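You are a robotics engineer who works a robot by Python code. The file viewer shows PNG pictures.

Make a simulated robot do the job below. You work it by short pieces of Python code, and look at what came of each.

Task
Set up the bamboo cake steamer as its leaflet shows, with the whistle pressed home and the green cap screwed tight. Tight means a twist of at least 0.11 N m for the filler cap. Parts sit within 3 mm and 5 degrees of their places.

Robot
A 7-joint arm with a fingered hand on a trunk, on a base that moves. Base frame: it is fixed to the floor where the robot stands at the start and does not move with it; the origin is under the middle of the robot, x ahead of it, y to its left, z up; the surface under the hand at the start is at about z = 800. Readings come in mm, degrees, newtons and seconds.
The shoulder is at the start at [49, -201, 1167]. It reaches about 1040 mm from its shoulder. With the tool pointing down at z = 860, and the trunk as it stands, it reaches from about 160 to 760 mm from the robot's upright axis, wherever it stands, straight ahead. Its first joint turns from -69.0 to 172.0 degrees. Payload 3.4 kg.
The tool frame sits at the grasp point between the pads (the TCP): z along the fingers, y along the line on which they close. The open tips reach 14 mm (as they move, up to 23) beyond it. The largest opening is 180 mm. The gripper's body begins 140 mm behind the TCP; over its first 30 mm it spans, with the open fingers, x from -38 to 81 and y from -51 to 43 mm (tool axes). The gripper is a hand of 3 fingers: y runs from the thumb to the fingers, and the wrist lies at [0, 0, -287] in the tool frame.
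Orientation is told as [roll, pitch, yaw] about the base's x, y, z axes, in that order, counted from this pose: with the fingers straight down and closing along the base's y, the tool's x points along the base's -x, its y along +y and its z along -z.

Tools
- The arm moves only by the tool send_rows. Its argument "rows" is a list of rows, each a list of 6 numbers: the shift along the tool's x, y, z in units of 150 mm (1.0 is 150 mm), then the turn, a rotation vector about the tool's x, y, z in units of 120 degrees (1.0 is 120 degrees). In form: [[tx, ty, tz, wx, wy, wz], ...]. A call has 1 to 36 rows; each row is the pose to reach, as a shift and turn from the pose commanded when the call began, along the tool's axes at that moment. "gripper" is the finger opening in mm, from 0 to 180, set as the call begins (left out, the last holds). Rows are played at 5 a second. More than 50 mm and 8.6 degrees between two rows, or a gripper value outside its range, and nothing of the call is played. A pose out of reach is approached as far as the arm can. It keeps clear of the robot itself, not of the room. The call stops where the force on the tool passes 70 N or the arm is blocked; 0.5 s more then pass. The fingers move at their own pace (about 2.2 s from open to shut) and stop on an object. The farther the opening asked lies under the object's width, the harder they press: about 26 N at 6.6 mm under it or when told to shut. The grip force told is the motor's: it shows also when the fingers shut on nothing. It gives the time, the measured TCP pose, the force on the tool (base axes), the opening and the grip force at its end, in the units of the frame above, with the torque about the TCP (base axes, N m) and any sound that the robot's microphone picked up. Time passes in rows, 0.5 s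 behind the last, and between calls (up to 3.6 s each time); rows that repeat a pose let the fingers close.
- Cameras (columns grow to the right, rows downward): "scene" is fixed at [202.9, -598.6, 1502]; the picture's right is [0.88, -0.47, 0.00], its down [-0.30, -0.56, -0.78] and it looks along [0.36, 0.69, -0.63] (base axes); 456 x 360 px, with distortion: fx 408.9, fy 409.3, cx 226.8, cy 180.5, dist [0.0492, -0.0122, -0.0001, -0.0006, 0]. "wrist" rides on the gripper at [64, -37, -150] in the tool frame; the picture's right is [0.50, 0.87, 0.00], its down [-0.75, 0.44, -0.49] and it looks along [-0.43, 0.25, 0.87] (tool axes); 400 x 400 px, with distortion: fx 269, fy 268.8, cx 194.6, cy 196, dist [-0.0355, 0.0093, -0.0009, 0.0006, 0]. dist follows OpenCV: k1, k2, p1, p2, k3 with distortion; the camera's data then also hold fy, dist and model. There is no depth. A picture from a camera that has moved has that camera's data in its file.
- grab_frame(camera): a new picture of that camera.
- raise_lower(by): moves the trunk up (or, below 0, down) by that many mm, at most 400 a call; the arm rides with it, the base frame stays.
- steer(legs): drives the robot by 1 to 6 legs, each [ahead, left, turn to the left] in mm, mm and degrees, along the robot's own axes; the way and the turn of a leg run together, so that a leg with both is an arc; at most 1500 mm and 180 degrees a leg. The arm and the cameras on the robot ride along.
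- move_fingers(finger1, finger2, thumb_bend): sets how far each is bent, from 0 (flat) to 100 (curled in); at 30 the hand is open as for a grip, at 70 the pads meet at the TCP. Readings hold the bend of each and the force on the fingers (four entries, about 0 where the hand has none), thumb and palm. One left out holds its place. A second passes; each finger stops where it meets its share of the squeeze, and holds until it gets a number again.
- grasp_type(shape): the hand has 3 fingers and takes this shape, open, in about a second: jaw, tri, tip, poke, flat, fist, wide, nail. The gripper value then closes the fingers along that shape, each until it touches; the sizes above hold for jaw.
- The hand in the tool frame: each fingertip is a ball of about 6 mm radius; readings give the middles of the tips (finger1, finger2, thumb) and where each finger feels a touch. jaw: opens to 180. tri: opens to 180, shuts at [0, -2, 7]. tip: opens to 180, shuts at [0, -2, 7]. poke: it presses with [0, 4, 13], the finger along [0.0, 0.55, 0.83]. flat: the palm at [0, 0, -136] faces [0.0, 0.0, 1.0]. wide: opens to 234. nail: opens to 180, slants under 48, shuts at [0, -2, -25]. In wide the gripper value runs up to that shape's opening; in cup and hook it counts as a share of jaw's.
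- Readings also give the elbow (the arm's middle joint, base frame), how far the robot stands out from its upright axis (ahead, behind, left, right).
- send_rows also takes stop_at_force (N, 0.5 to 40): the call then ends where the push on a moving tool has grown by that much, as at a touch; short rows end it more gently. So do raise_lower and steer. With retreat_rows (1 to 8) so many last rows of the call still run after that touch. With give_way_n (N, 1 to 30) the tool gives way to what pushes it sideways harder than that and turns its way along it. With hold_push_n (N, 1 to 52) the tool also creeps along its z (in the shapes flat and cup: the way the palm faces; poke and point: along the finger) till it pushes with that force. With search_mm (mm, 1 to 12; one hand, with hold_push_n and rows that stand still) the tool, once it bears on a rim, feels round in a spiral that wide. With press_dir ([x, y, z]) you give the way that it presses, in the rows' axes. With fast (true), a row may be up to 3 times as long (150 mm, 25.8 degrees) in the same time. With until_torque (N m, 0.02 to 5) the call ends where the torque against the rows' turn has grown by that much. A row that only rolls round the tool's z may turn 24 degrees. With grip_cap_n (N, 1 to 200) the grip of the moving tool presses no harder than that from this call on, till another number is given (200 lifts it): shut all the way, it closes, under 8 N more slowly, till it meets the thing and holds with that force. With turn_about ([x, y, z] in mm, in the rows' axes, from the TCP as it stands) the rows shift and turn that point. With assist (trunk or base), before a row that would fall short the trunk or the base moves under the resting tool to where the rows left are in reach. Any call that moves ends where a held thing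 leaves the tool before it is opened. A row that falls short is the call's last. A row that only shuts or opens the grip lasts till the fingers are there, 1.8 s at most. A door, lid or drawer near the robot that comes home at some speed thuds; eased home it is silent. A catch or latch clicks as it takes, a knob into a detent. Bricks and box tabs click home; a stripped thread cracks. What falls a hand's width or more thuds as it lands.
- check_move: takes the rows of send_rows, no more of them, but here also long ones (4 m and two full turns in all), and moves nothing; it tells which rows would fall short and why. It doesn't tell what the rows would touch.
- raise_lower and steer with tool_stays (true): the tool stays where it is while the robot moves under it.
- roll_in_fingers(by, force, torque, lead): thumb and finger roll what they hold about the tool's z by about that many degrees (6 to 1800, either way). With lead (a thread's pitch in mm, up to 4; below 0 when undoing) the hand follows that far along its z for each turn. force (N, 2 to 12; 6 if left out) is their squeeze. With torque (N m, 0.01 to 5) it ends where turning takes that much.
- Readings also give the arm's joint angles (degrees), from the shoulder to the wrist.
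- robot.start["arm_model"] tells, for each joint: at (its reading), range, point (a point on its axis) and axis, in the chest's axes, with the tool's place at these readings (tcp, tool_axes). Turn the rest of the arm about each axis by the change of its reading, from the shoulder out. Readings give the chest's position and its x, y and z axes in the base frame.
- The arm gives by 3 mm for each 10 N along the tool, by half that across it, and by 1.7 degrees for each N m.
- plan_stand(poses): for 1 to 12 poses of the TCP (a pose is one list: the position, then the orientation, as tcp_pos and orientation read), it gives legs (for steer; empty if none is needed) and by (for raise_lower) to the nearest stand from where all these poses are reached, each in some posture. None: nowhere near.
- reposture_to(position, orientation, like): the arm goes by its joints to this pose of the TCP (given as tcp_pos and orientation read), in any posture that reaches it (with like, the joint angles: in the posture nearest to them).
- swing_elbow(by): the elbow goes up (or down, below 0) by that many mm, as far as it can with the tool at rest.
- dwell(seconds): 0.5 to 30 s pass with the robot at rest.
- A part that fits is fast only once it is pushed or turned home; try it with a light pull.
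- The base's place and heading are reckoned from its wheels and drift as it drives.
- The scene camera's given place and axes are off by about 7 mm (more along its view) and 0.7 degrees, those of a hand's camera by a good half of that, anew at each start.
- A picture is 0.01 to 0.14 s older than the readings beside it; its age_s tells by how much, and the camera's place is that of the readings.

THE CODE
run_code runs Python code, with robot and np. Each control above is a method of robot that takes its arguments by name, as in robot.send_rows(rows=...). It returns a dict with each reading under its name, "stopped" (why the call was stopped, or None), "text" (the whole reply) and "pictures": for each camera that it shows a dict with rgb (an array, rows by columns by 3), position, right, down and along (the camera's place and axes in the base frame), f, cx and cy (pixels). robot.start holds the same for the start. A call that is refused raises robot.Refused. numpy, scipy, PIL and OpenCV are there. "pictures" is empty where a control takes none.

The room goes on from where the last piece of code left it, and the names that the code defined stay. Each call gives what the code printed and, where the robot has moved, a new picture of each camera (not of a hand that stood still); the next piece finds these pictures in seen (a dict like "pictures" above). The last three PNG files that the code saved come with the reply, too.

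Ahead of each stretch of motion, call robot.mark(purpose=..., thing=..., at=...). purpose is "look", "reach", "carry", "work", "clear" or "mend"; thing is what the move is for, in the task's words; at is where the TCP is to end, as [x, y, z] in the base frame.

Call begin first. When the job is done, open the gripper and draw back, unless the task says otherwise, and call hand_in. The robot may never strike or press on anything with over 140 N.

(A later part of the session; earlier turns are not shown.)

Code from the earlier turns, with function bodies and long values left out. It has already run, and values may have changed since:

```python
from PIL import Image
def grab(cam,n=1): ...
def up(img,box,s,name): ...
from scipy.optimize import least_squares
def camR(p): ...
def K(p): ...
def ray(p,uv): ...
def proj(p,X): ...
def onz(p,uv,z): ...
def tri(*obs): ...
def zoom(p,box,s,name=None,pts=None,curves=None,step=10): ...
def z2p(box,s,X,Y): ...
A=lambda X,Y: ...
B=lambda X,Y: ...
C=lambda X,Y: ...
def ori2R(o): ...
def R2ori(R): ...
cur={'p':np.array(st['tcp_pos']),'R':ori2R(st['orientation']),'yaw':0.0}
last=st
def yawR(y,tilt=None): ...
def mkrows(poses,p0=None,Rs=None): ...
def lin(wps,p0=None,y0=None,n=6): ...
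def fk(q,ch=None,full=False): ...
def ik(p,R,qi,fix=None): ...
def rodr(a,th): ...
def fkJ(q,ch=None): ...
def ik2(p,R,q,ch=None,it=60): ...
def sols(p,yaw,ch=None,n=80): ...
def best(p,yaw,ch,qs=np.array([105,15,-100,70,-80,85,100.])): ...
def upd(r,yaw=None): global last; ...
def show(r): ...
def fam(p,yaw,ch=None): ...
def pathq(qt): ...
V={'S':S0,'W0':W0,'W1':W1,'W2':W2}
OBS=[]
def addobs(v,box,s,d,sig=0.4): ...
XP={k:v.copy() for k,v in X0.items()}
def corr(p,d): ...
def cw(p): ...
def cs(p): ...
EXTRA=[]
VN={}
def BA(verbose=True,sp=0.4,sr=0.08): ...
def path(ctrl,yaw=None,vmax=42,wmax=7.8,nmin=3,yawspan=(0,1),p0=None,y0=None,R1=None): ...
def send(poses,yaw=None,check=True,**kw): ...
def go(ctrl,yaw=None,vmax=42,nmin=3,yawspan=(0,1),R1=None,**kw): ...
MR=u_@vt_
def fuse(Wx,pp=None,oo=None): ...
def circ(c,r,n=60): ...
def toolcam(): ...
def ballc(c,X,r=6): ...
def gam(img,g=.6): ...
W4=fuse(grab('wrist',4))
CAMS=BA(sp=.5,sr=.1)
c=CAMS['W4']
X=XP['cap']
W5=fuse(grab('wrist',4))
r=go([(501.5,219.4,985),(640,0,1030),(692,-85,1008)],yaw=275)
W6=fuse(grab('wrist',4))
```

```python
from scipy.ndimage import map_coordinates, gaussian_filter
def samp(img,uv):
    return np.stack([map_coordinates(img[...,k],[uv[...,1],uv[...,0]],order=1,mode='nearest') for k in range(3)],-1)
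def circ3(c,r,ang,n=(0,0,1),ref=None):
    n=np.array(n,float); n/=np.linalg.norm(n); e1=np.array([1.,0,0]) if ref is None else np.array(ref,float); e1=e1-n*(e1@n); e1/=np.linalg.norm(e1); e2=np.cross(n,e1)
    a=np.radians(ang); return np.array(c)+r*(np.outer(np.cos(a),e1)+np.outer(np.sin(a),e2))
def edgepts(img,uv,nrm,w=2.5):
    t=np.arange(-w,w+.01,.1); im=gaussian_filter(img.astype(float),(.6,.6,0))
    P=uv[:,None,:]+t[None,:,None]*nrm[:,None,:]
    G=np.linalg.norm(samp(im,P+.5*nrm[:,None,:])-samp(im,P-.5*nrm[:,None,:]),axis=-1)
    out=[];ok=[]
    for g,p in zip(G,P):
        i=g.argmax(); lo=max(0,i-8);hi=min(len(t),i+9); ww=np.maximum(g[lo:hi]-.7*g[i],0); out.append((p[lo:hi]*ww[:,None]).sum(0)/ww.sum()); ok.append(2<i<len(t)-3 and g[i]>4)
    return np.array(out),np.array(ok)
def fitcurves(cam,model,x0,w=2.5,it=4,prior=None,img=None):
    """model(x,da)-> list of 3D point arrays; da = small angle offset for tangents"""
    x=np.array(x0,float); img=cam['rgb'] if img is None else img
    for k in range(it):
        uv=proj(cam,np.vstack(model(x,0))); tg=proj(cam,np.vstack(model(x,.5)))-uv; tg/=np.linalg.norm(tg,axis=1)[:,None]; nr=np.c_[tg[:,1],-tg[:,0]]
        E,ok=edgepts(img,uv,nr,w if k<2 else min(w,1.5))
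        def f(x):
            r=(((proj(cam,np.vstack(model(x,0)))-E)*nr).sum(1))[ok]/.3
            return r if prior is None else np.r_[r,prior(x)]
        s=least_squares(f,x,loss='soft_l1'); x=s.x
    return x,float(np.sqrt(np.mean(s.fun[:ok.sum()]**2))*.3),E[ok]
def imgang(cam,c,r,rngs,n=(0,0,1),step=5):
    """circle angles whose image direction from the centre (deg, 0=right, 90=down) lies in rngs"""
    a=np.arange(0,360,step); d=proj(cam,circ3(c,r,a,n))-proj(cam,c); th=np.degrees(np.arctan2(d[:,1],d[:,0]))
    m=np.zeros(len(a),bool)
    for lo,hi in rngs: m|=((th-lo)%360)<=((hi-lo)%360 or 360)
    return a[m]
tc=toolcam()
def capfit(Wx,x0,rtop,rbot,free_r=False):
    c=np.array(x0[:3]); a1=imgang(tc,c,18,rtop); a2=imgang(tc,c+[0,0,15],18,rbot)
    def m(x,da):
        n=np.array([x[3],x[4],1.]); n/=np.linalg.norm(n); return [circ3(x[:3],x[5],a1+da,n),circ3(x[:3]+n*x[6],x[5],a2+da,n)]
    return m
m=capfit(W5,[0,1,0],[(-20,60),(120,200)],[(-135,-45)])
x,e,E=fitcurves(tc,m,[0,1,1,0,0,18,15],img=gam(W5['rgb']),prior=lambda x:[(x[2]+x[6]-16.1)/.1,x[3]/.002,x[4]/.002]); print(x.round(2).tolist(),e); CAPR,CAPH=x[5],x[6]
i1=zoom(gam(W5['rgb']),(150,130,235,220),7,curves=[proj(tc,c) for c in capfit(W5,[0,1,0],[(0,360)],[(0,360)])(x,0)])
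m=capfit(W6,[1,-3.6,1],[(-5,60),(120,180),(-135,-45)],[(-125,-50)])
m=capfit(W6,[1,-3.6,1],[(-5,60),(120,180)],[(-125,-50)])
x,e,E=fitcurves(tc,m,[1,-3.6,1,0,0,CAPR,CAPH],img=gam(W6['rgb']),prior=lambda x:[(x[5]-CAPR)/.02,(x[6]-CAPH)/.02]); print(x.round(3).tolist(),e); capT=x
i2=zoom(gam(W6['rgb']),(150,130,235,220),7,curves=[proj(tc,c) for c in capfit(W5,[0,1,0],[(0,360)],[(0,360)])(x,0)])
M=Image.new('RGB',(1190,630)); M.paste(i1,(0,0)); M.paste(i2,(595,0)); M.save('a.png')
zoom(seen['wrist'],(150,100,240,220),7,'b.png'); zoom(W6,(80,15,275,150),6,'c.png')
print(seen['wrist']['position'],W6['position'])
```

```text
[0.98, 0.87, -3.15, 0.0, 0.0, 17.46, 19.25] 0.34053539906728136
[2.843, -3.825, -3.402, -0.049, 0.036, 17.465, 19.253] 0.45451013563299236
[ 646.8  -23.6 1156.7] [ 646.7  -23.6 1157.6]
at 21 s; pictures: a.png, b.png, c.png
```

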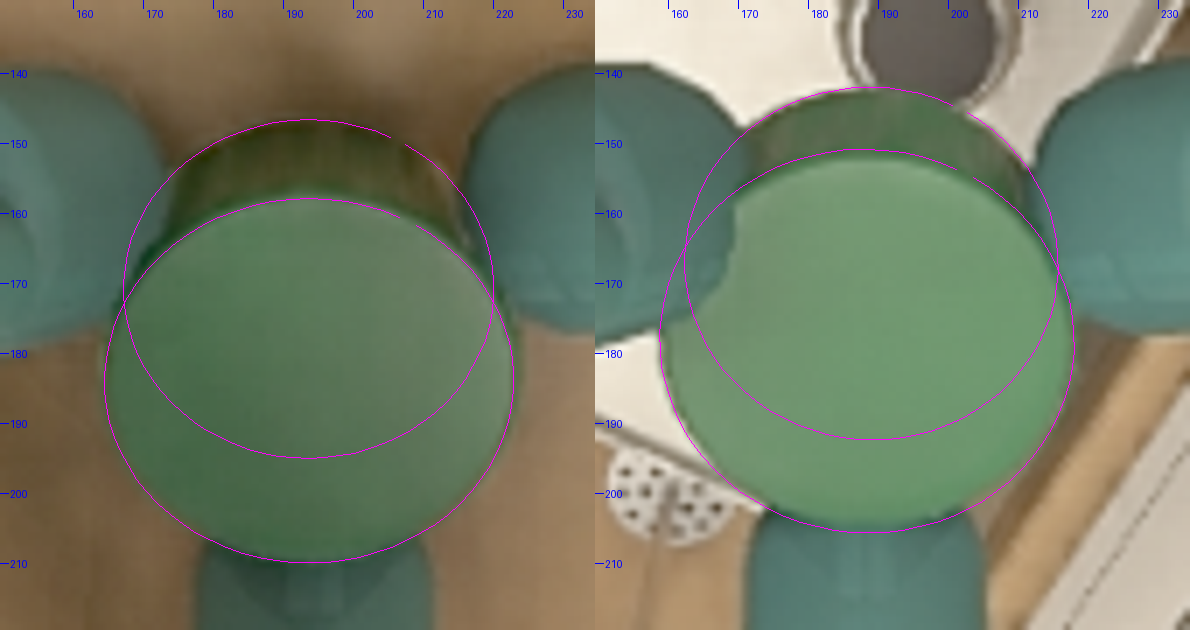

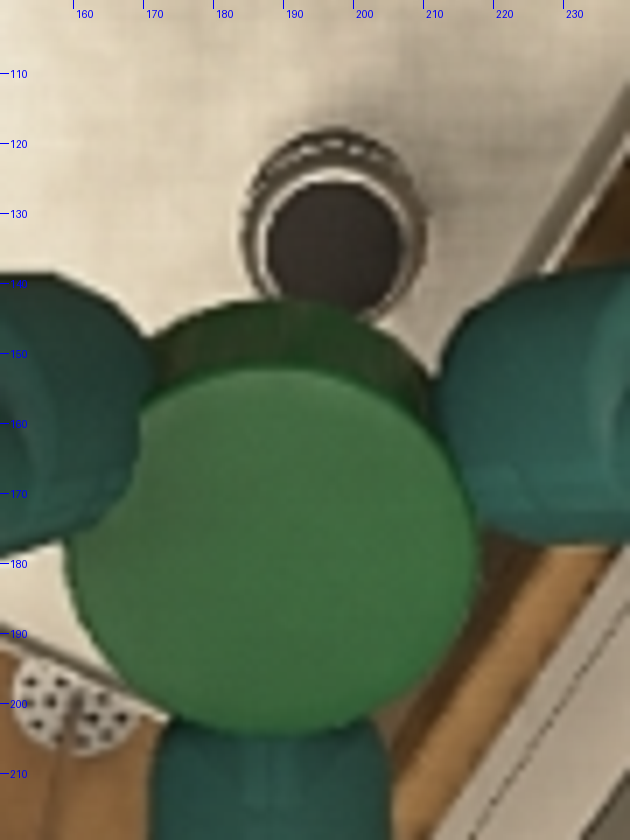

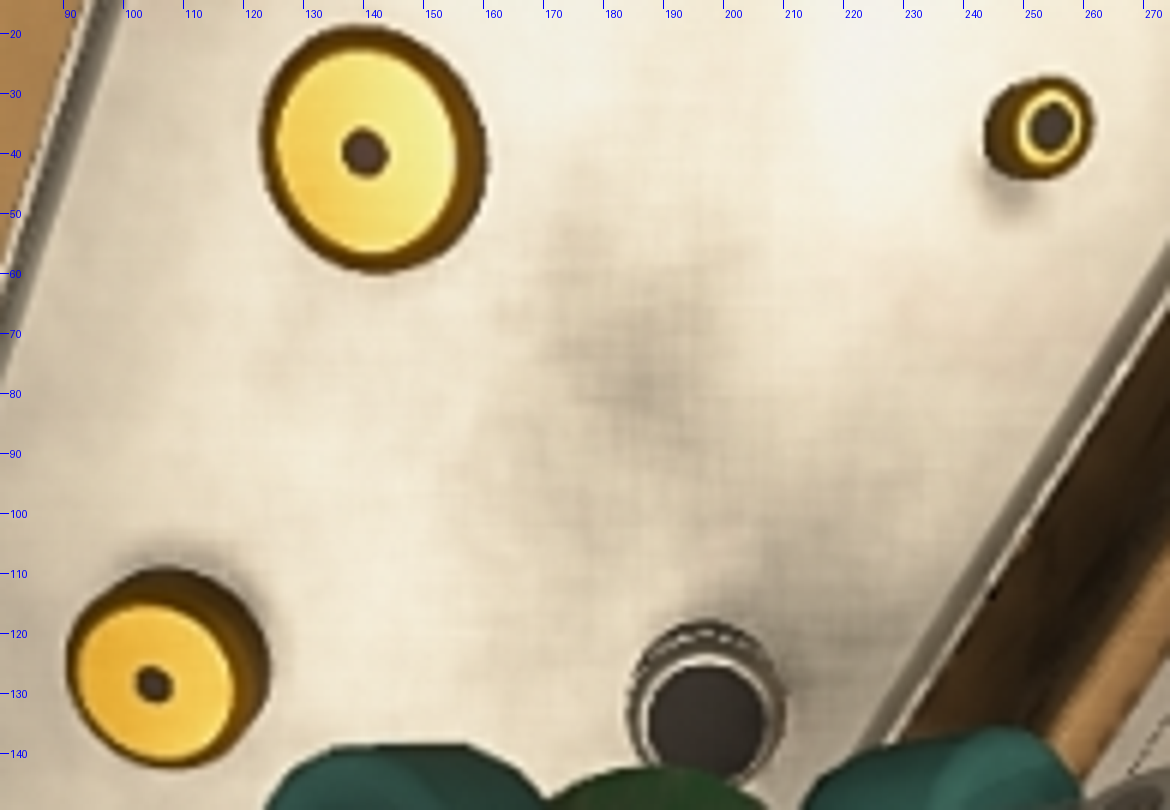

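```python
V['W6']=W6
addobs('W6',(80,15),6,{'nozM':(365,152),'nozR':(154,684),'spig':(1051,127),'neck':(707,722)},.25)
addobs('W6',(150,100),9,{'d1':(97,898)},.5); addobs('W6',(0,0),3,{'k1':(462,698)},.6)
OBS[:]=[o for o in OBS if not(o[1]=='cap' and o[0] in('W3','W4'))]
for v in('W3','W4'):
    c=CAMS[v]; X=XP['cap']+[0,0,3]; a1=imgang(c,X,18,[(0,360)])
    x,e,E=fitcurves(c,lambda x,da:[circ3([x[0],x[1],X[2]],x[2],a1+da)],[X[0],X[1],17.5],img=gam(c['rgb']))
    uv=proj(c,[x[0],x[1],X[2]])[0]; print(v,x,e,uv); OBS.append((v,'cap',tuple(uv),.3))
CAMS=BA(sp=.5,sr=.12)
```

```text
W3 [500.8 219.8  17.7] 0.3209935397217383 [192.7 150.8]
W4 [500.8 219.5  17.7] 0.4105089413383046 [190.7 184.9]
cost 12.6 n 101 {'mount': [0.14, -1.51, 4.86, -0.0, -0.52, 0.09], 'scene': [-0.65, -1.37, 8.33, -0.08, 0.27, 0.44], 'drift': [0.63, 1.49, 0.1]} sd [0.83, 0.93, 1.02, 0.13, 0.14, 0.13]
cap [499.7 218.9 814.4] [0.6 0.6 1.1]
d1 [ 725.4 -222.3  802.3] [1.1 0.9 0.8]
d2 [438.9  52.9 802.3] [0.6 0.7 0.8]
d3 [478.3 115.  802.3] [0.6 0.6 0.7]
k1 [ 725.4 -222.2  884.6] [1.  0.9 0.9]
k2 [438.8  53.  884.6] [0.6 0.6 0.9]
k3 [478.2 114.9 884.5] [0.5 0.6 0.9]
neck [692.7 -82.7 912.7] [0.8 0.6 1.2]
nozL [603.8  32.9 912.7] [0.7 0.6 1.1]
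nozM [612.4 -46.4 912.6] [0.6 0.5 1.1]
nozR [ 621.1 -125.7  912.6] [0.7 0.6 1. ]
spig [683.1   6.8 913.8] [0.8 0.6 1.4]
tubeA [ 480.1 -190.9  872.8] [0.9 0.8 1.4]
tubeB [ 568.2 -227.2  872.8] [1.2 0.9 1.4]
tubeC [412.1 359.6 872.8] [1.1 2.1 1.4]
whis [529.5 -12.1 881.8] [0.6 0.6 1.2]
S [0.0] {}
W0 [0.01, -0.03, 0.1, -0.0, -0.06, -0.02] {}
W1 [0.11, 0.04, -0.12, -0.02, 0.01, 0.04] {}
W2 [0.06, -0.04, 0.09, 0.02, -0.03, -0.0] {}
W3 [0.33, -0.18, 0.04, -0.05, -0.05, -0.03] {}
W4 [-0.45, -0.12, -0.01, -0.02, 0.07, 0.0] {}
W6 [-0.1, 0.28, 0.01, 0.07, 0.01, 0.03] {}
at 21 s; pictures: none, as the robot has not moved
```

```python
cur['p']=W6['tp'].copy(); cur['R']=W6['tR'].copy()
tgt=np.r_[XP['neck'][:2],948]-yawR(275)@np.array([0.5,-1.8,0]); print(tgt)
robot.mark(purpose='carry',thing='green cap',at=tgt.round().tolist())
r=go([tgt],yaw=275,vmax=18,grip_cap_n=10); print(r['text'])
W7=fuse(grab('wrist',4)); print(W7['tp'],R2ori(W7['tR']))
zoom(W7,(0,0,400,400),3,'a.png',pts=proj(cw(W7),np.array(list(XP.values()))),step=20)
zoom(gam(W7['rgb']),(140,120,250,230),9,'b.png')
```

```text
[694.5 -83.1 948. ]
6 rows
{'stopped': None, 'clock': 23.0, 'tcp_pos': [694.5, -82.9, 950.8], 'orientation': [0.3, 0.1, -85.2], 'contact_force': [-1.0, 0.9, -0.4], 'moment': [-0.03, -0.01, -0.04], 'finger_gap': 32.8, 'gripper_force': 10.1, 'fingertips': [[18.0, 7.8, 6.0], [-16.9, 7.9, 6.1], [0.3, -22.9, 7.0]], 'joint angles': [97.3, 41.7, -85.0, 66.7, -91.3, 96.6, -159.7]}
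clock: 23.0
tcp_pos: [694.5, -82.9, 950.8]
orientation: [0.3, 0.1, -85.2]
contact_force: [-1.0, 0.9, -0.4]
moment: [-0.03, -0.01, -0.04]
finger_gap: 32.8
gripper_force: 10.1
shape: jaw
bend: [64.0, 65.0, 62.0]
finger forces: [7.7, 7.4, 0.1, 0.0, 10.1, 0.0]
fingertips: [[18.0, 7.8, 6.0], [-16.9, 7.9, 6.1], [0.3, -22.9, 7.0]]
touch: [[15.0, 6.0, 4.6], [-14.0, 5.2, 5.6], [-0.2, -22.3, 6.0]]
joint angles: [97.3, 41.7, -85.0, 66.7, -91.3, 96.6, -159.7]
elbow: [382.1, -258.2, 1198.8]
joints allow a turn about the tool's z of: [330.0, -10.0]
trunk travel left (down, up): [-290.0, 252.0]
robot x, y, heading: [32.5, 173.3, 0.1]
stands out: [737.0, 275.0, 264.0, 510.0]
chest position: [60.0, 167.5, 1183.9]
chest axes: [[0.9964, 0.0027, -0.0853], [-0.0023, 1.0, 0.0046], [0.0853, -0.0043, 0.9963]]
[694.8 -82.7 950. ] [  0.3   0.1 -85.1]
at 23 s; pictures: scene, wrist, a.png, b.png
```

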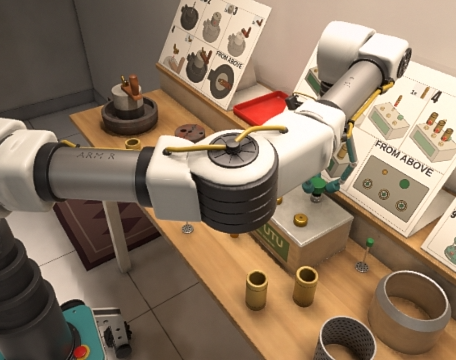

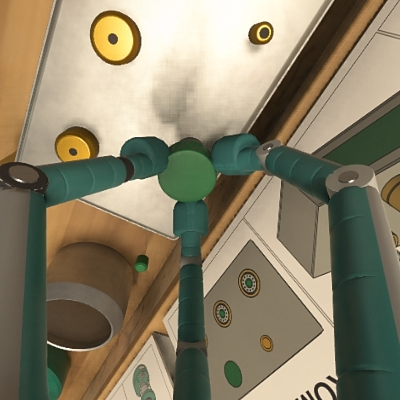

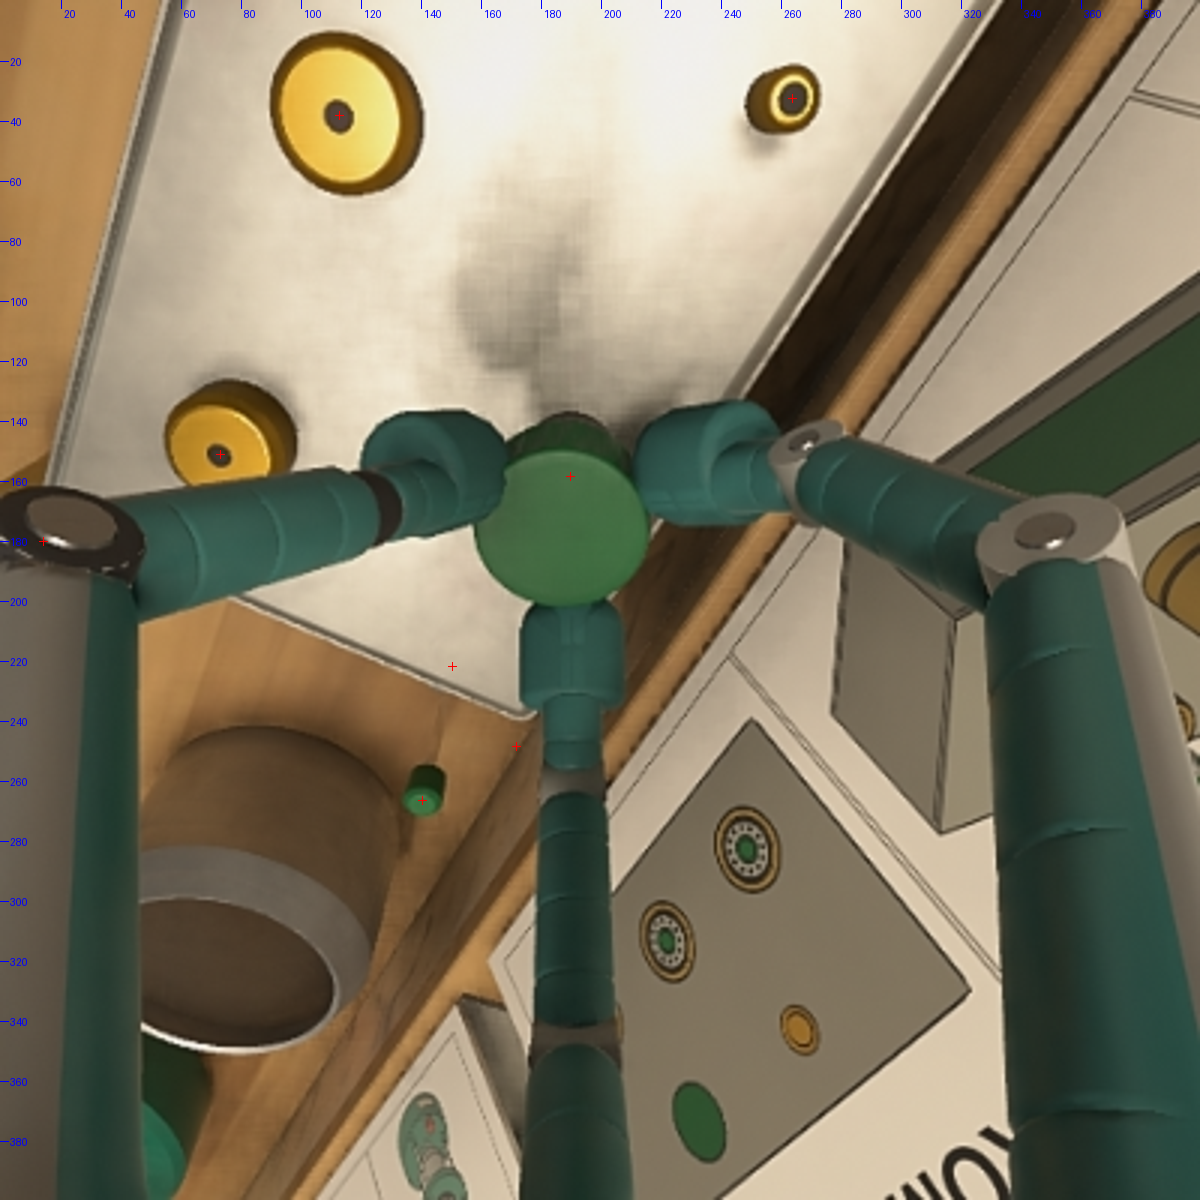

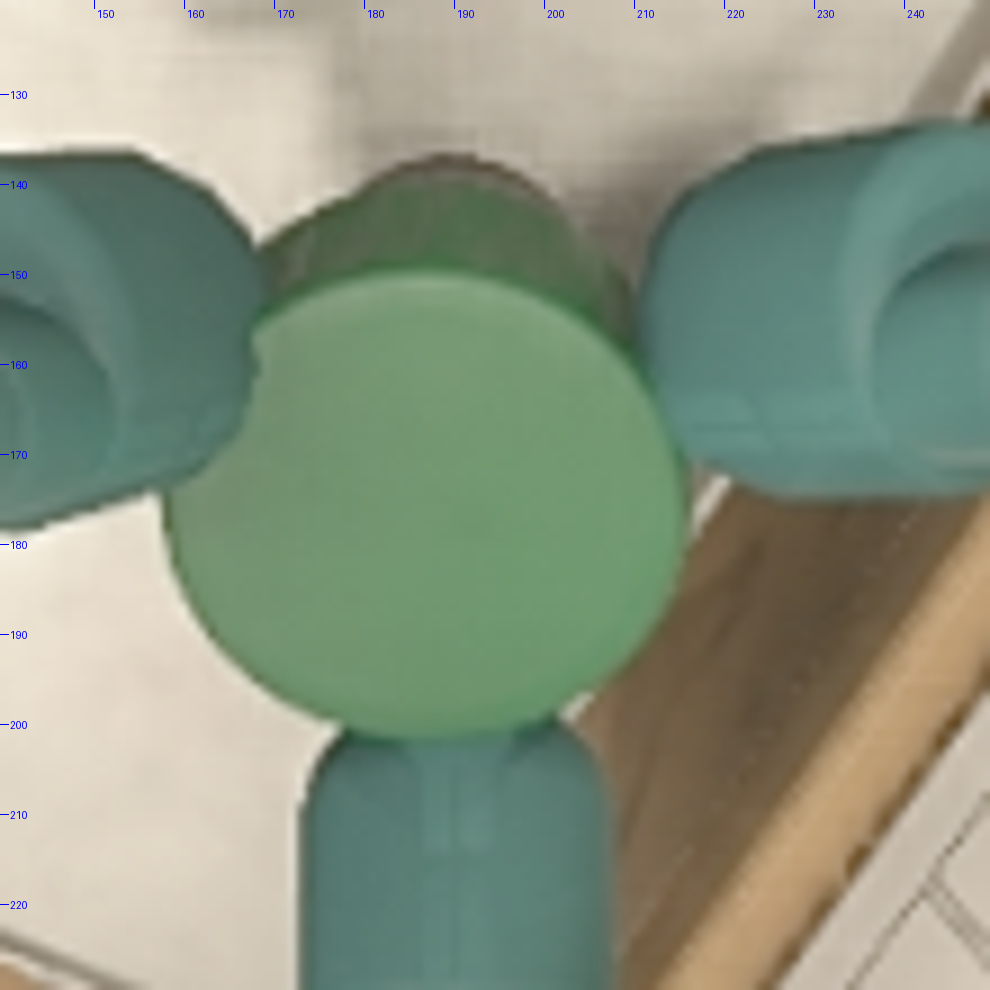

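```python
def dotfit(cam,name,r,rng=[(0,360)],w=3,z=None,img=None):
    X=XP[name].copy()
    if z is not None: X[2]=z
    a=imgang(cam,X,r,rng,step=10)
    x,e,E=fitcurves(cam,lambda x,da:[circ3([x[0],x[1],X[2]],x[2],a+da)],[X[0],X[1],r],w=w,img=img)
    uv=proj(cam,[x[0],x[1],X[2]])[0]; print(name,x.round(2).tolist(),round(e,2),uv); return tuple(uv),x
V['W7']=W7
OBS[:]=[o for o in OBS if not(o[0]=='W6' and o[1] in('nozM','nozR','spig','neck'))]
for v,c in(('W6',CAMS['W6']),('W7',cw(W7))):
    for k,rr in(('nozM',3),('nozR',3),('spig',3)): OBS.append((v,k,dotfit(c,k,rr,w=1.8)[0],.2))
OBS.append(('W6','neck',dotfit(CAMS['W6'],'neck',9,[(140,50)],w=1.5)[0],.2))
addobs('W7',(0,0),3,{'k1':(423,801)},.6)
CAMS=BA(sp=.5,sr=.12)
tc=toolcam()
m=capfit(W5,[0,1,0],[(-20,60),(120,200),(-120,-60)],[(-135,-45)])
x,e,E=fitcurves(tc,m,[0,1,-1,0,0,17.7,17],img=gam(W5['rgb']),prior=lambda x:[(x[2]+x[6]-16.1)/.1,x[3]/.002,x[4]/.002]); print(x.round(2).tolist(),e); CAPR,CAPH=x[5],x[6]
m=capfit(W6,[2,-5,-1],[(-5,60),(120,180),(-120,-60)],[(-135,-105),(-65,-45)])
x,e,E=fitcurves(tc,m,[2,-5,-1,0,0,CAPR,CAPH],img=gam(W7['rgb']),prior=lambda x:[(x[5]-CAPR)/.02,(x[6]-CAPH)/.02]); print(x.round(3).tolist(),e); capT=x
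c=CAMS['W7']
zoom(gam(W7['rgb']),(140,120,250,230),9,'b.png',curves=[proj(tc,cc) for cc in capfit(W5,[0,1,0],[(0,360)],[(0,360)])(x,0)]+[proj(c,circ(np.r_[XP['neck'][:2],896],12))])
print('neck in tool',MR.T@camR(corr(W7,np.zeros(6)))@np.zeros(3), tc['position']+camR(tc).T@camR(c)@(XP['neck']-c['position']))
```

```text
nozM [612.47, -46.58, 2.82] 0.18 [140.3  40.1]
nozR [621.2, -125.76, 2.76] 0.11 [105.2 128.7]
spig [683.21, 6.79, 2.7] 0.12 [254.7  35.8]
nozM [612.38, -46.68, 2.88] 0.12 [112.4  38.4]
nozR [621.02, -126.17, 2.85] 0.08 [ 72.6 151.5]
spig [683.32, 6.8, 2.85] 0.11 [263.9  32.6]
neck [692.84, -82.97, 8.9] 0.16 [197.3 135.2]
cost 12.8 n 109 {'mount': [0.09, -1.78, 4.79, 0.03, -0.53, 0.09], 'scene': [-0.74, -1.28, 8.23, -0.09, 0.26, 0.44], 'drift': [0.69, 1.53, 0.1]} sd [0.78, 0.89, 0.95, 0.12, 0.13, 0.12]
cap [499.8 219.  814.4] [0.6 0.6 1.1]
d1 [ 725.4 -222.3  802.3] [0.9 0.8 0.8]
d2 [438.9  53.  802.3] [0.6 0.7 0.8]
d3 [478.3 115.1 802.3] [0.5 0.6 0.7]
k1 [ 725.4 -222.2  884.5] [0.9 0.8 0.9]
k2 [438.9  53.  884.6] [0.5 0.6 0.9]
k3 [478.3 115.  884.5] [0.5 0.6 0.9]
neck [692.7 -82.9 912.9] [0.7 0.6 1.2]
nozL [603.7  32.8 912.8] [0.7 0.6 1. ]
nozM [612.4 -46.5 912.8] [0.6 0.5 1. ]
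nozR [ 621.  -125.7  912.8] [0.6 0.6 1. ]
spig [683.1   6.9 914. ] [0.7 0.5 1.4]
tubeA [ 480.1 -190.9  872.7] [0.8 0.7 1.4]
tubeB [ 568.2 -227.2  872.8] [1.1 0.9 1.4]
tubeC [412.2 359.8 872.8] [1.1 2.  1.4]
whis [529.6 -12.1 881.7] [0.6 0.6 1.2]
S [0.0] {}
W0 [0.01, -0.03, 0.11, -0.0, -0.06, -0.02] {}
W1 [0.1, 0.07, -0.14, -0.01, 0.01, 0.04] {}
W2 [0.05, -0.02, 0.07, 0.02, -0.02, -0.0] {}
W3 [0.34, -0.18, 0.05, -0.05, -0.06, -0.03] {}
W4 [-0.41, -0.1, -0.01, -0.02, 0.06, 0.0] {}
W6 [-0.1, 0.37, -0.14, 0.07, 0.02, 0.02] {}
W7 [-0.0, -0.13, 0.17, 0.0, -0.01, 0.01] {}
[0.43, 0.63, -2.41, 0.0, 0.0, 17.47, 18.51] 0.3199240215944365
[1.122, -4.469, 1.591, 0.003, -0.006, 17.475, 18.509] 0.3305827600742089
neck in tool [0. 0. 0.] [-0.2 -2.3 36.8]
at 23 s; pictures: b.png
```

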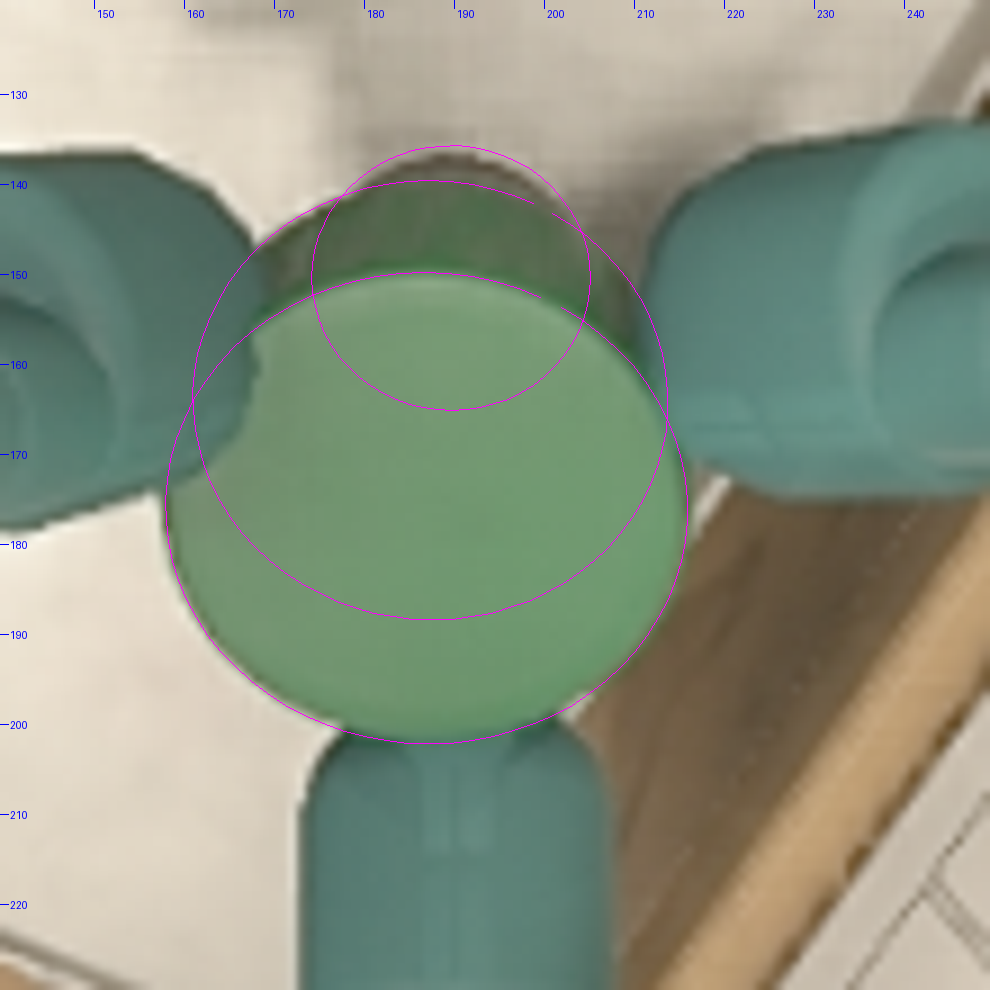

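```python
cur['p']=W7['tp'].copy(); cur['R']=W7['tR'].copy()
tg=cur['p']+cur['R']@np.array([-1.9,2.5,36.8]); print(tg)
robot.mark(purpose='carry',thing='green cap',at=[round(tg[0]),round(tg[1]),916])
ps=[(np.r_[tg[:2],z],yawR(275)) for z in (944,938,933,929,926,923,920,917,914,912,910)]
r=send(ps,275,stop_at_force=4); print(r['text'])
W8=fuse(grab('wrist',4)); print(W8['tp'],R2ori(W8['tR']))
zoom(gam(W8['rgb']),(140,120,250,230),9,'a.png')
S8=grab('scene',3); zoom(S8,(280,150,370,230),10,'b.png')
```

```text
[697.6 -84.3 913.2]
clock: 25.2
tcp_pos: [698.0, -83.4, 925.0]
orientation: [-0.3, 0.0, -84.7]
contact_force: [-0.4, 1.0, 2.4]
moment: [0.0, 0.02, -0.04]
finger_gap: 32.8
gripper_force: 10.2
shape: jaw
bend: [64.0, 65.0, 62.0]
finger forces: [7.7, 6.6, 0.0, 0.0, 10.8, 0.1]
fingertips: [[18.0, 7.8, 6.0], [-16.9, 7.9, 6.1], [0.3, -22.9, 7.0]]
touch: [[15.6, 4.8, 5.7], [-13.9, 5.3, 6.2], [-0.5, -22.3, 7.6]]
joint angles: [95.3, 41.1, -85.4, 65.2, -91.8, 95.1, -161.1]
elbow: [384.6, -255.5, 1190.6]
joints allow a turn about the tool's z of: [330.0, -10.0]
trunk travel left (down, up): [-290.0, 253.0]
robot x, y, heading: [32.5, 173.3, 0.1]
stands out: [740.0, 275.0, 264.0, 505.0]
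chest position: [58.6, 170.0, 1184.2]
chest axes: [[0.9964, 0.0027, -0.0848], [-0.0023, 1.0, 0.004], [0.0849, -0.0038, 0.9964]]
stopped in row 8: the force on the tool changed by as much as was asked; the commanded pose now lies on the row's line, as far along as the tool got
[698.3 -83.6 925.3] [ -0.4   0.1 -84.7]
at 25 s; pictures: scene, wrist, a.png, b.png
```

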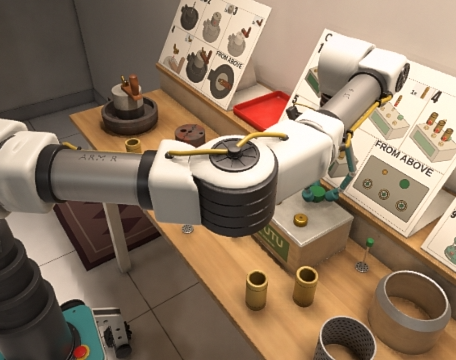

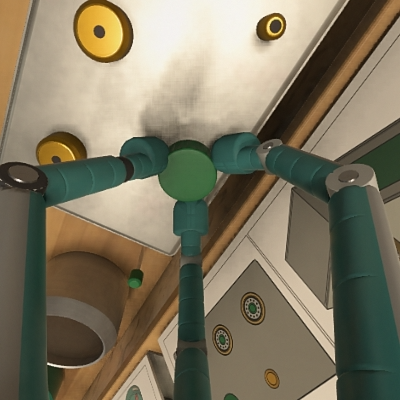

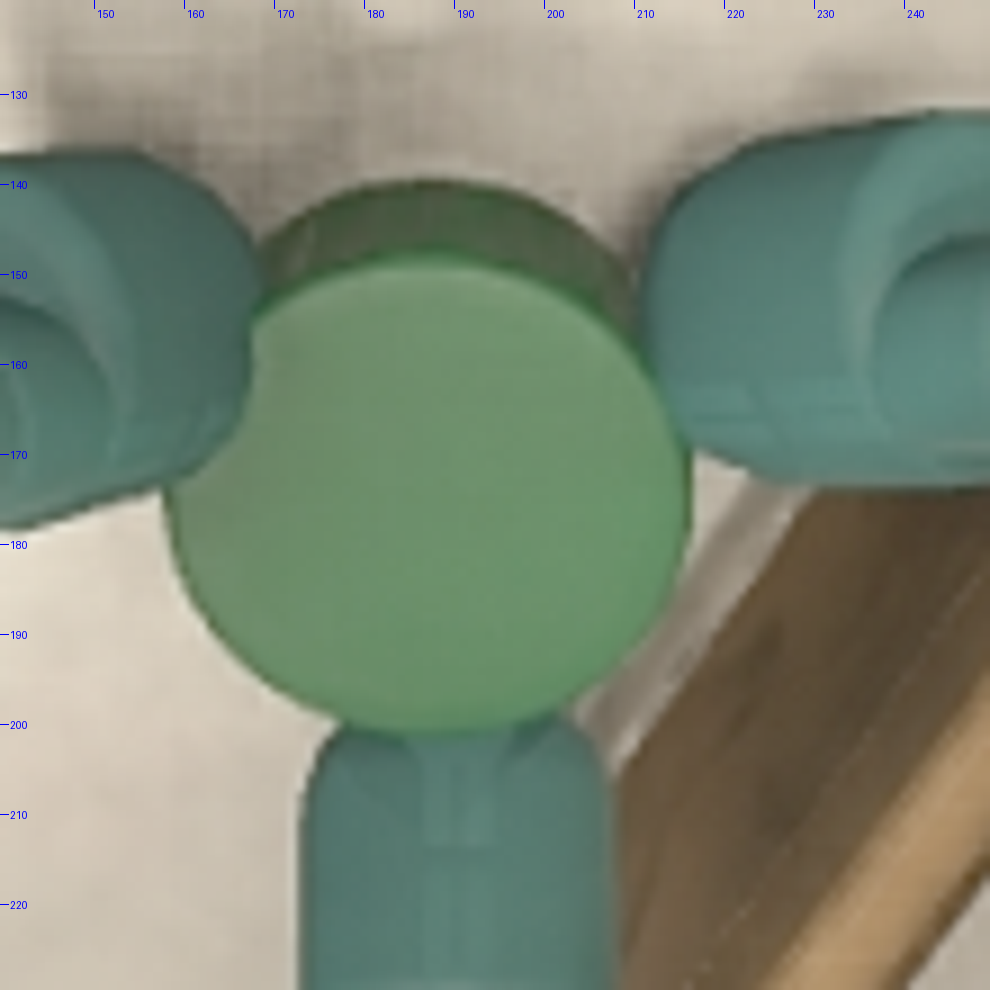

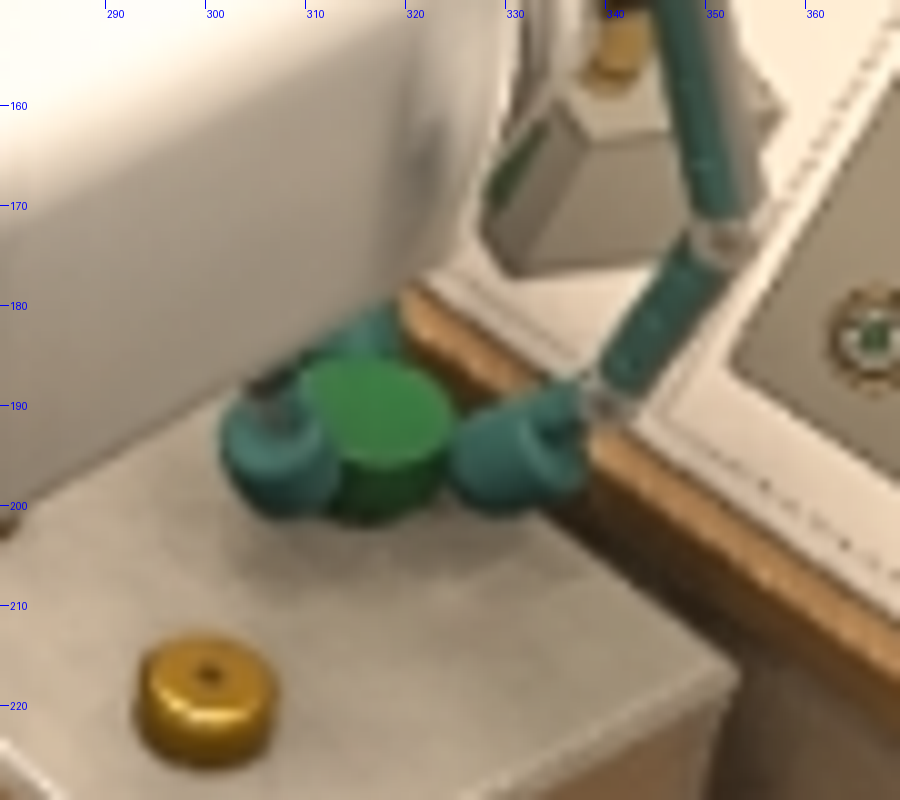

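```python
def intool(c,X):
    tc=toolcam(); return tc['position']+camR(tc).T@camR(c)@(np.array(X)-c['position'])
V['W8']=W8
for k,rr,rg in(('nozM',2.85,[(0,360)]),('nozR',2.85,[(150,30)]),('spig',2.8,[(0,360)])): OBS.append(('W8',k,dotfit(cw(W8),k,rr,rg,w=2)[0],.25))
CAMS=BA(False,sp=.5,sr=.12); print(XP['neck'],VN['W8'].round(2).tolist())
tc=toolcam(); c=CAMS['W8']
print('neck in tool',intool(c,XP['neck']))
m=capfit(W6,[2,-5,-1],[(-5,60),(120,180),(-120,-50)],[(-135,-45)])
for zp in (100,.05):
    x,e,E=fitcurves(tc,m,[2,-5,-1,0,0,CAPR,CAPH],img=gam(W8['rgb']),prior=lambda x:[(x[5]-CAPR)/.02,(x[6]-CAPH)/.02,(x[2]+1.5)/zp]); print(x.round(3).tolist(),e)
sc=cs(S8); capw=W8['tp']+W8['tR']@x[:3]
zoom(S8,(295,170,360,215),16,'a.png',curves=[proj(sc,circ(np.r_[XP['neck'][:2],926.5],17.5)),proj(sc,circ(np.r_[XP['neck'][:2],908],17.5))],pts=proj(sc,np.array(last['fingertips'])@W8['tR'].T+W8['tp']))
# finger 2 joints in its radial plane
d=W8['tR']@np.array([-.866,.5,0]); nrm=np.cross(d,[0,0,1])
for uv in [z2p((280,150),10,603,400),z2p((280,150),10,722,243),z2p((280,150),10,585,470)]:
    o,dd=ray(sc,uv); X=o+dd*((W8['tp']-o)@nrm)/(dd@nrm); print('radial',(X-W8['tp'])@d,'up',X[2]-W8['tp'][2])
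```

```text
nozM [613.46, -46.07, 2.87] 0.1 [98.9 31.3]
nozR [621.98, -125.12, 2.81] 0.19 [ 55.8 159.5]
spig [684.2, 7.22, 2.89] 0.11 [275.   25.9]
cost 14.1 n 115 {'mount': [-0.06, -1.85, 4.64, 0.04, -0.55, 0.11], 'scene': [-0.4, -1.19, 7.9, -0.1, 0.28, 0.46], 'drift': [0.82, 1.49, 0.1]} sd [0.75, 0.86, 0.93, 0.12, 0.13, 0.12]
[692.9 -82.8 912.9] [-0.44, -0.09, -0.12, -0.01, 0.06, 0.07]
neck in tool [ 1.4 -4.5 12.5]
[1.725, -4.73, 1.46, -0.013, 0.002, 17.475, 18.509] 0.20750058555006212
[2.909, -5.348, -1.482, -0.016, 0.007, 17.177, 18.508] 0.2394017110867748
radial 42.627318804232345 up 15.371499430524182
radial 58.0777890211691 up 62.91897597214552
radial 42.35347723978857 up -4.327993063591066
at 25 s; pictures: a.png
```

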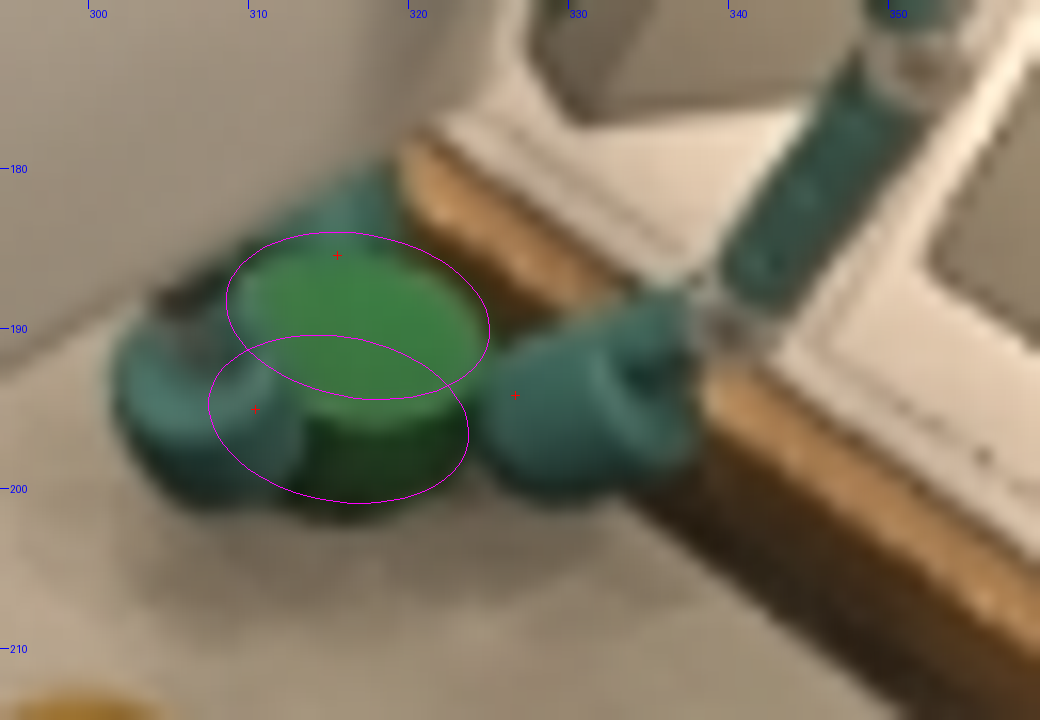

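```python
robot.mark(purpose='work',thing='green cap',at=[693,-83,921])
steps=[5,10]+[14]*13+[11,8]+[5.8]*19; ang=np.cumsum(steps); print(len(ang),ang[-1])
rows=[[0,0,0,0,0,float(a/120)] for a in ang]
y0=cur['yaw']; q7=last['joint angles'][6]
r=robot.send_rows(rows=rows,turn_about=[1.5,-4.6,0],hold_push_n=4,until_torque=0.1); upd(r,y0-(r['joint angles'][6]-q7)); print(r['text'],cur['yaw'])
W9=fuse(grab('wrist',4)); print(W9['tp'],R2ori(W9['tR']))
zoom(gam(W9['rgb']),(140,120,250,230),9,'a.png')
S9=grab('scene',3); zoom(S9,(280,150,370,230),10,'b.png')
```

```text
36 326.2000000000002
clock: 33.0
tcp_pos: [697.5, -80.4, 921.7]
orientation: [0.0, 0.0, -50.9]
contact_force: [-2.7, 1.3, 2.8]
moment: [0.02, -0.04, 0.06]
finger_gap: 34.2
gripper_force: 9.7
shape: jaw
bend: [64.0, 65.0, 62.0]
finger forces: [8.5, 6.1, 0.0, 0.0, 11.3, 0.0]
fingertips: [[18.0, 7.8, 6.0], [-16.9, 7.9, 6.1], [0.2, -21.7, 5.5]]
touch: [[14.9, 6.0, 6.2], [-13.4, 5.7, 5.6], [0.0, -22.4, 6.1]]
joint angles: [90.6, 40.8, -77.0, 66.2, -97.3, 98.1, 165.5]
elbow: [385.6, -251.3, 1168.6]
joints allow a turn about the tool's z of: [10.0, -330.0]
trunk travel left (down, up): [-290.0, 253.0]
robot x, y, heading: [32.6, 173.3, 0.1]
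stands out: [740.0, 275.0, 264.0, 509.0]
chest position: [58.2, 169.7, 1184.2]
chest axes: [[0.9964, 0.0028, -0.0844], [-0.0024, 1.0, 0.0042], [0.0844, -0.004, 0.9964]] -50.9
[697.3 -80.4 922. ] [ -0.   -0.  -50.9]
at 33 s; pictures: scene, wrist, a.png, b.png
```

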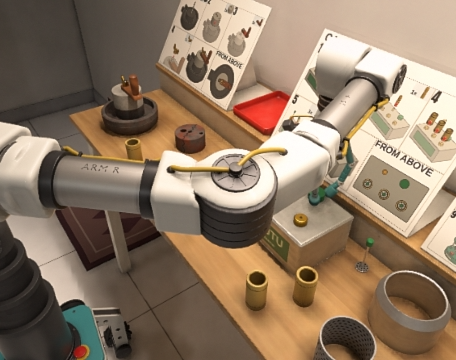

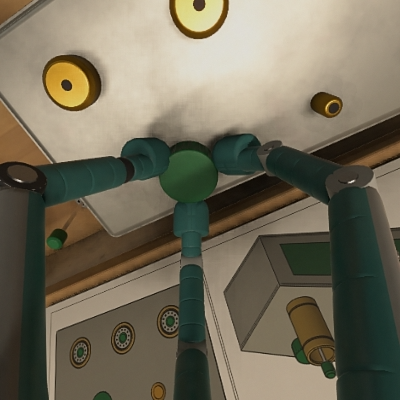

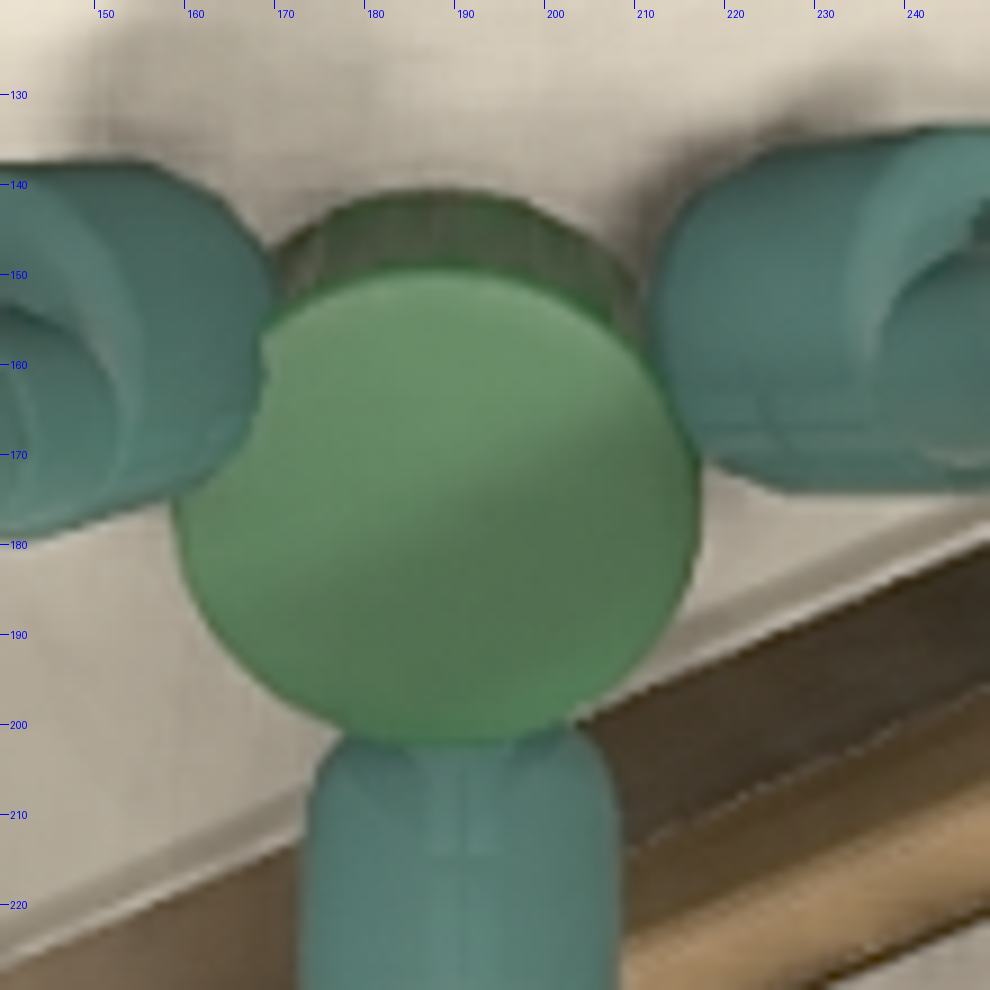

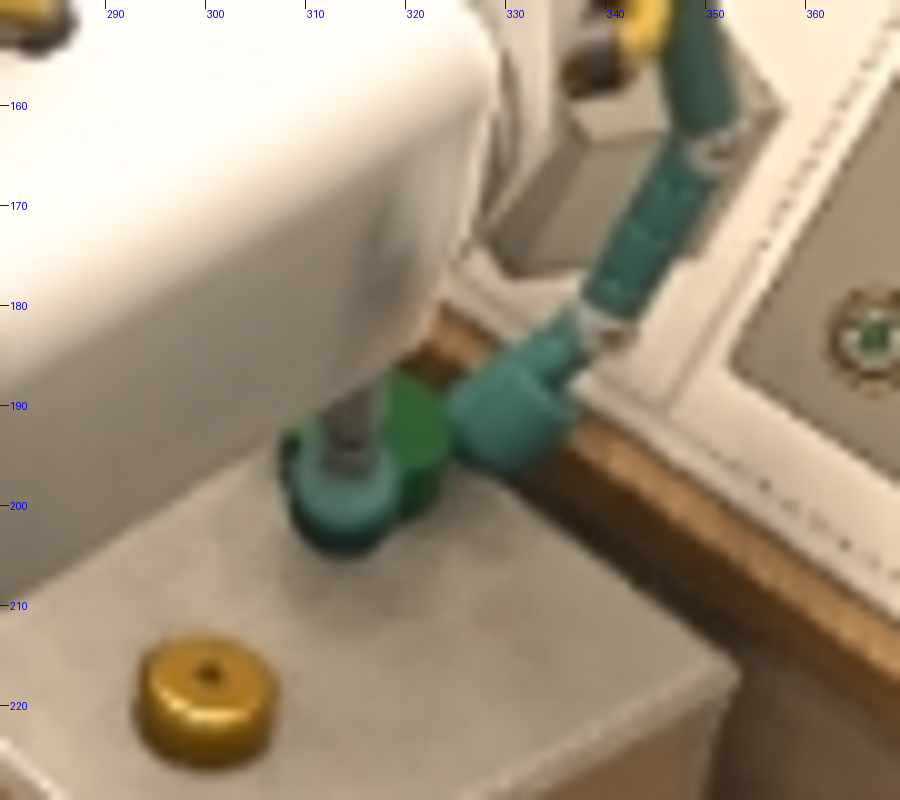

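```python
robot.mark(purpose='work',thing='green cap',at=[697,-80,922])
r=robot.send_rows(rows=[[0,0,0,0,0,0]]*2,gripper=56); upd(r); print(r['text'])
W10=fuse(grab('wrist',4)); print(W10['tp'],R2ori(W10['tR']))
zoom(gam(W10['rgb']),(130,110,260,240),8,'a.png')
for k,rr,rg in(('nozM',2.85,[(0,180)]),('nozR',2.85,[(0,360)]),('spig',2.8,[(0,360)])): dotfit(cw(W10),k,rr,rg,w=2.5)
```

```text
clock: 35.2
tcp_pos: [697.5, -80.9, 921.7]
orientation: [0.0, -0.1, -50.8]
contact_force: [-0.4, -0.4, 0.0]
mean force: [-0.42, 0.72, 0.4]
moment: [-0.03, -0.04, 0.0]
finger_gap: 56.1
gripper_force: 0.0
shape: jaw
bend: [58.0, 58.0, 58.0]
finger forces: [0.0, 0.0, 0.1, 0.1, 0.1, 0.0]
fingertips: [[29.8, 16.4, 7.1], [-29.3, 17.4, 7.4], [0.0, -34.0, 7.2]]
joint angles: [90.6, 41.0, -77.0, 66.6, -97.3, 98.1, 165.6]
elbow: [388.5, -256.3, 1167.4]
joints allow a turn about the tool's z of: [10.0, -330.0]
trunk travel left (down, up): [-290.0, 253.0]
robot x, y, heading: [32.6, 173.3, 0.1]
stands out: [741.0, 275.0, 264.0, 511.0]
chest position: [59.1, 168.6, 1182.7]
chest axes: [[0.9964, 0.0027, -0.0853], [-0.0023, 1.0, 0.0044], [0.0853, -0.0042, 0.9963]]
[697.3 -80.9 922.1] [ -0.   -0.1 -50.8]
nozM [613.13, -45.56, 2.88] 0.09 [199.8   3. ]
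nozR [621.88, -124.75, 2.87] 0.12 [67.  84.3]
spig [683.65, 7.6, 3.8] 0.42 [332.5 106.6]
at 35 s; pictures: scene, wrist, a.png
```

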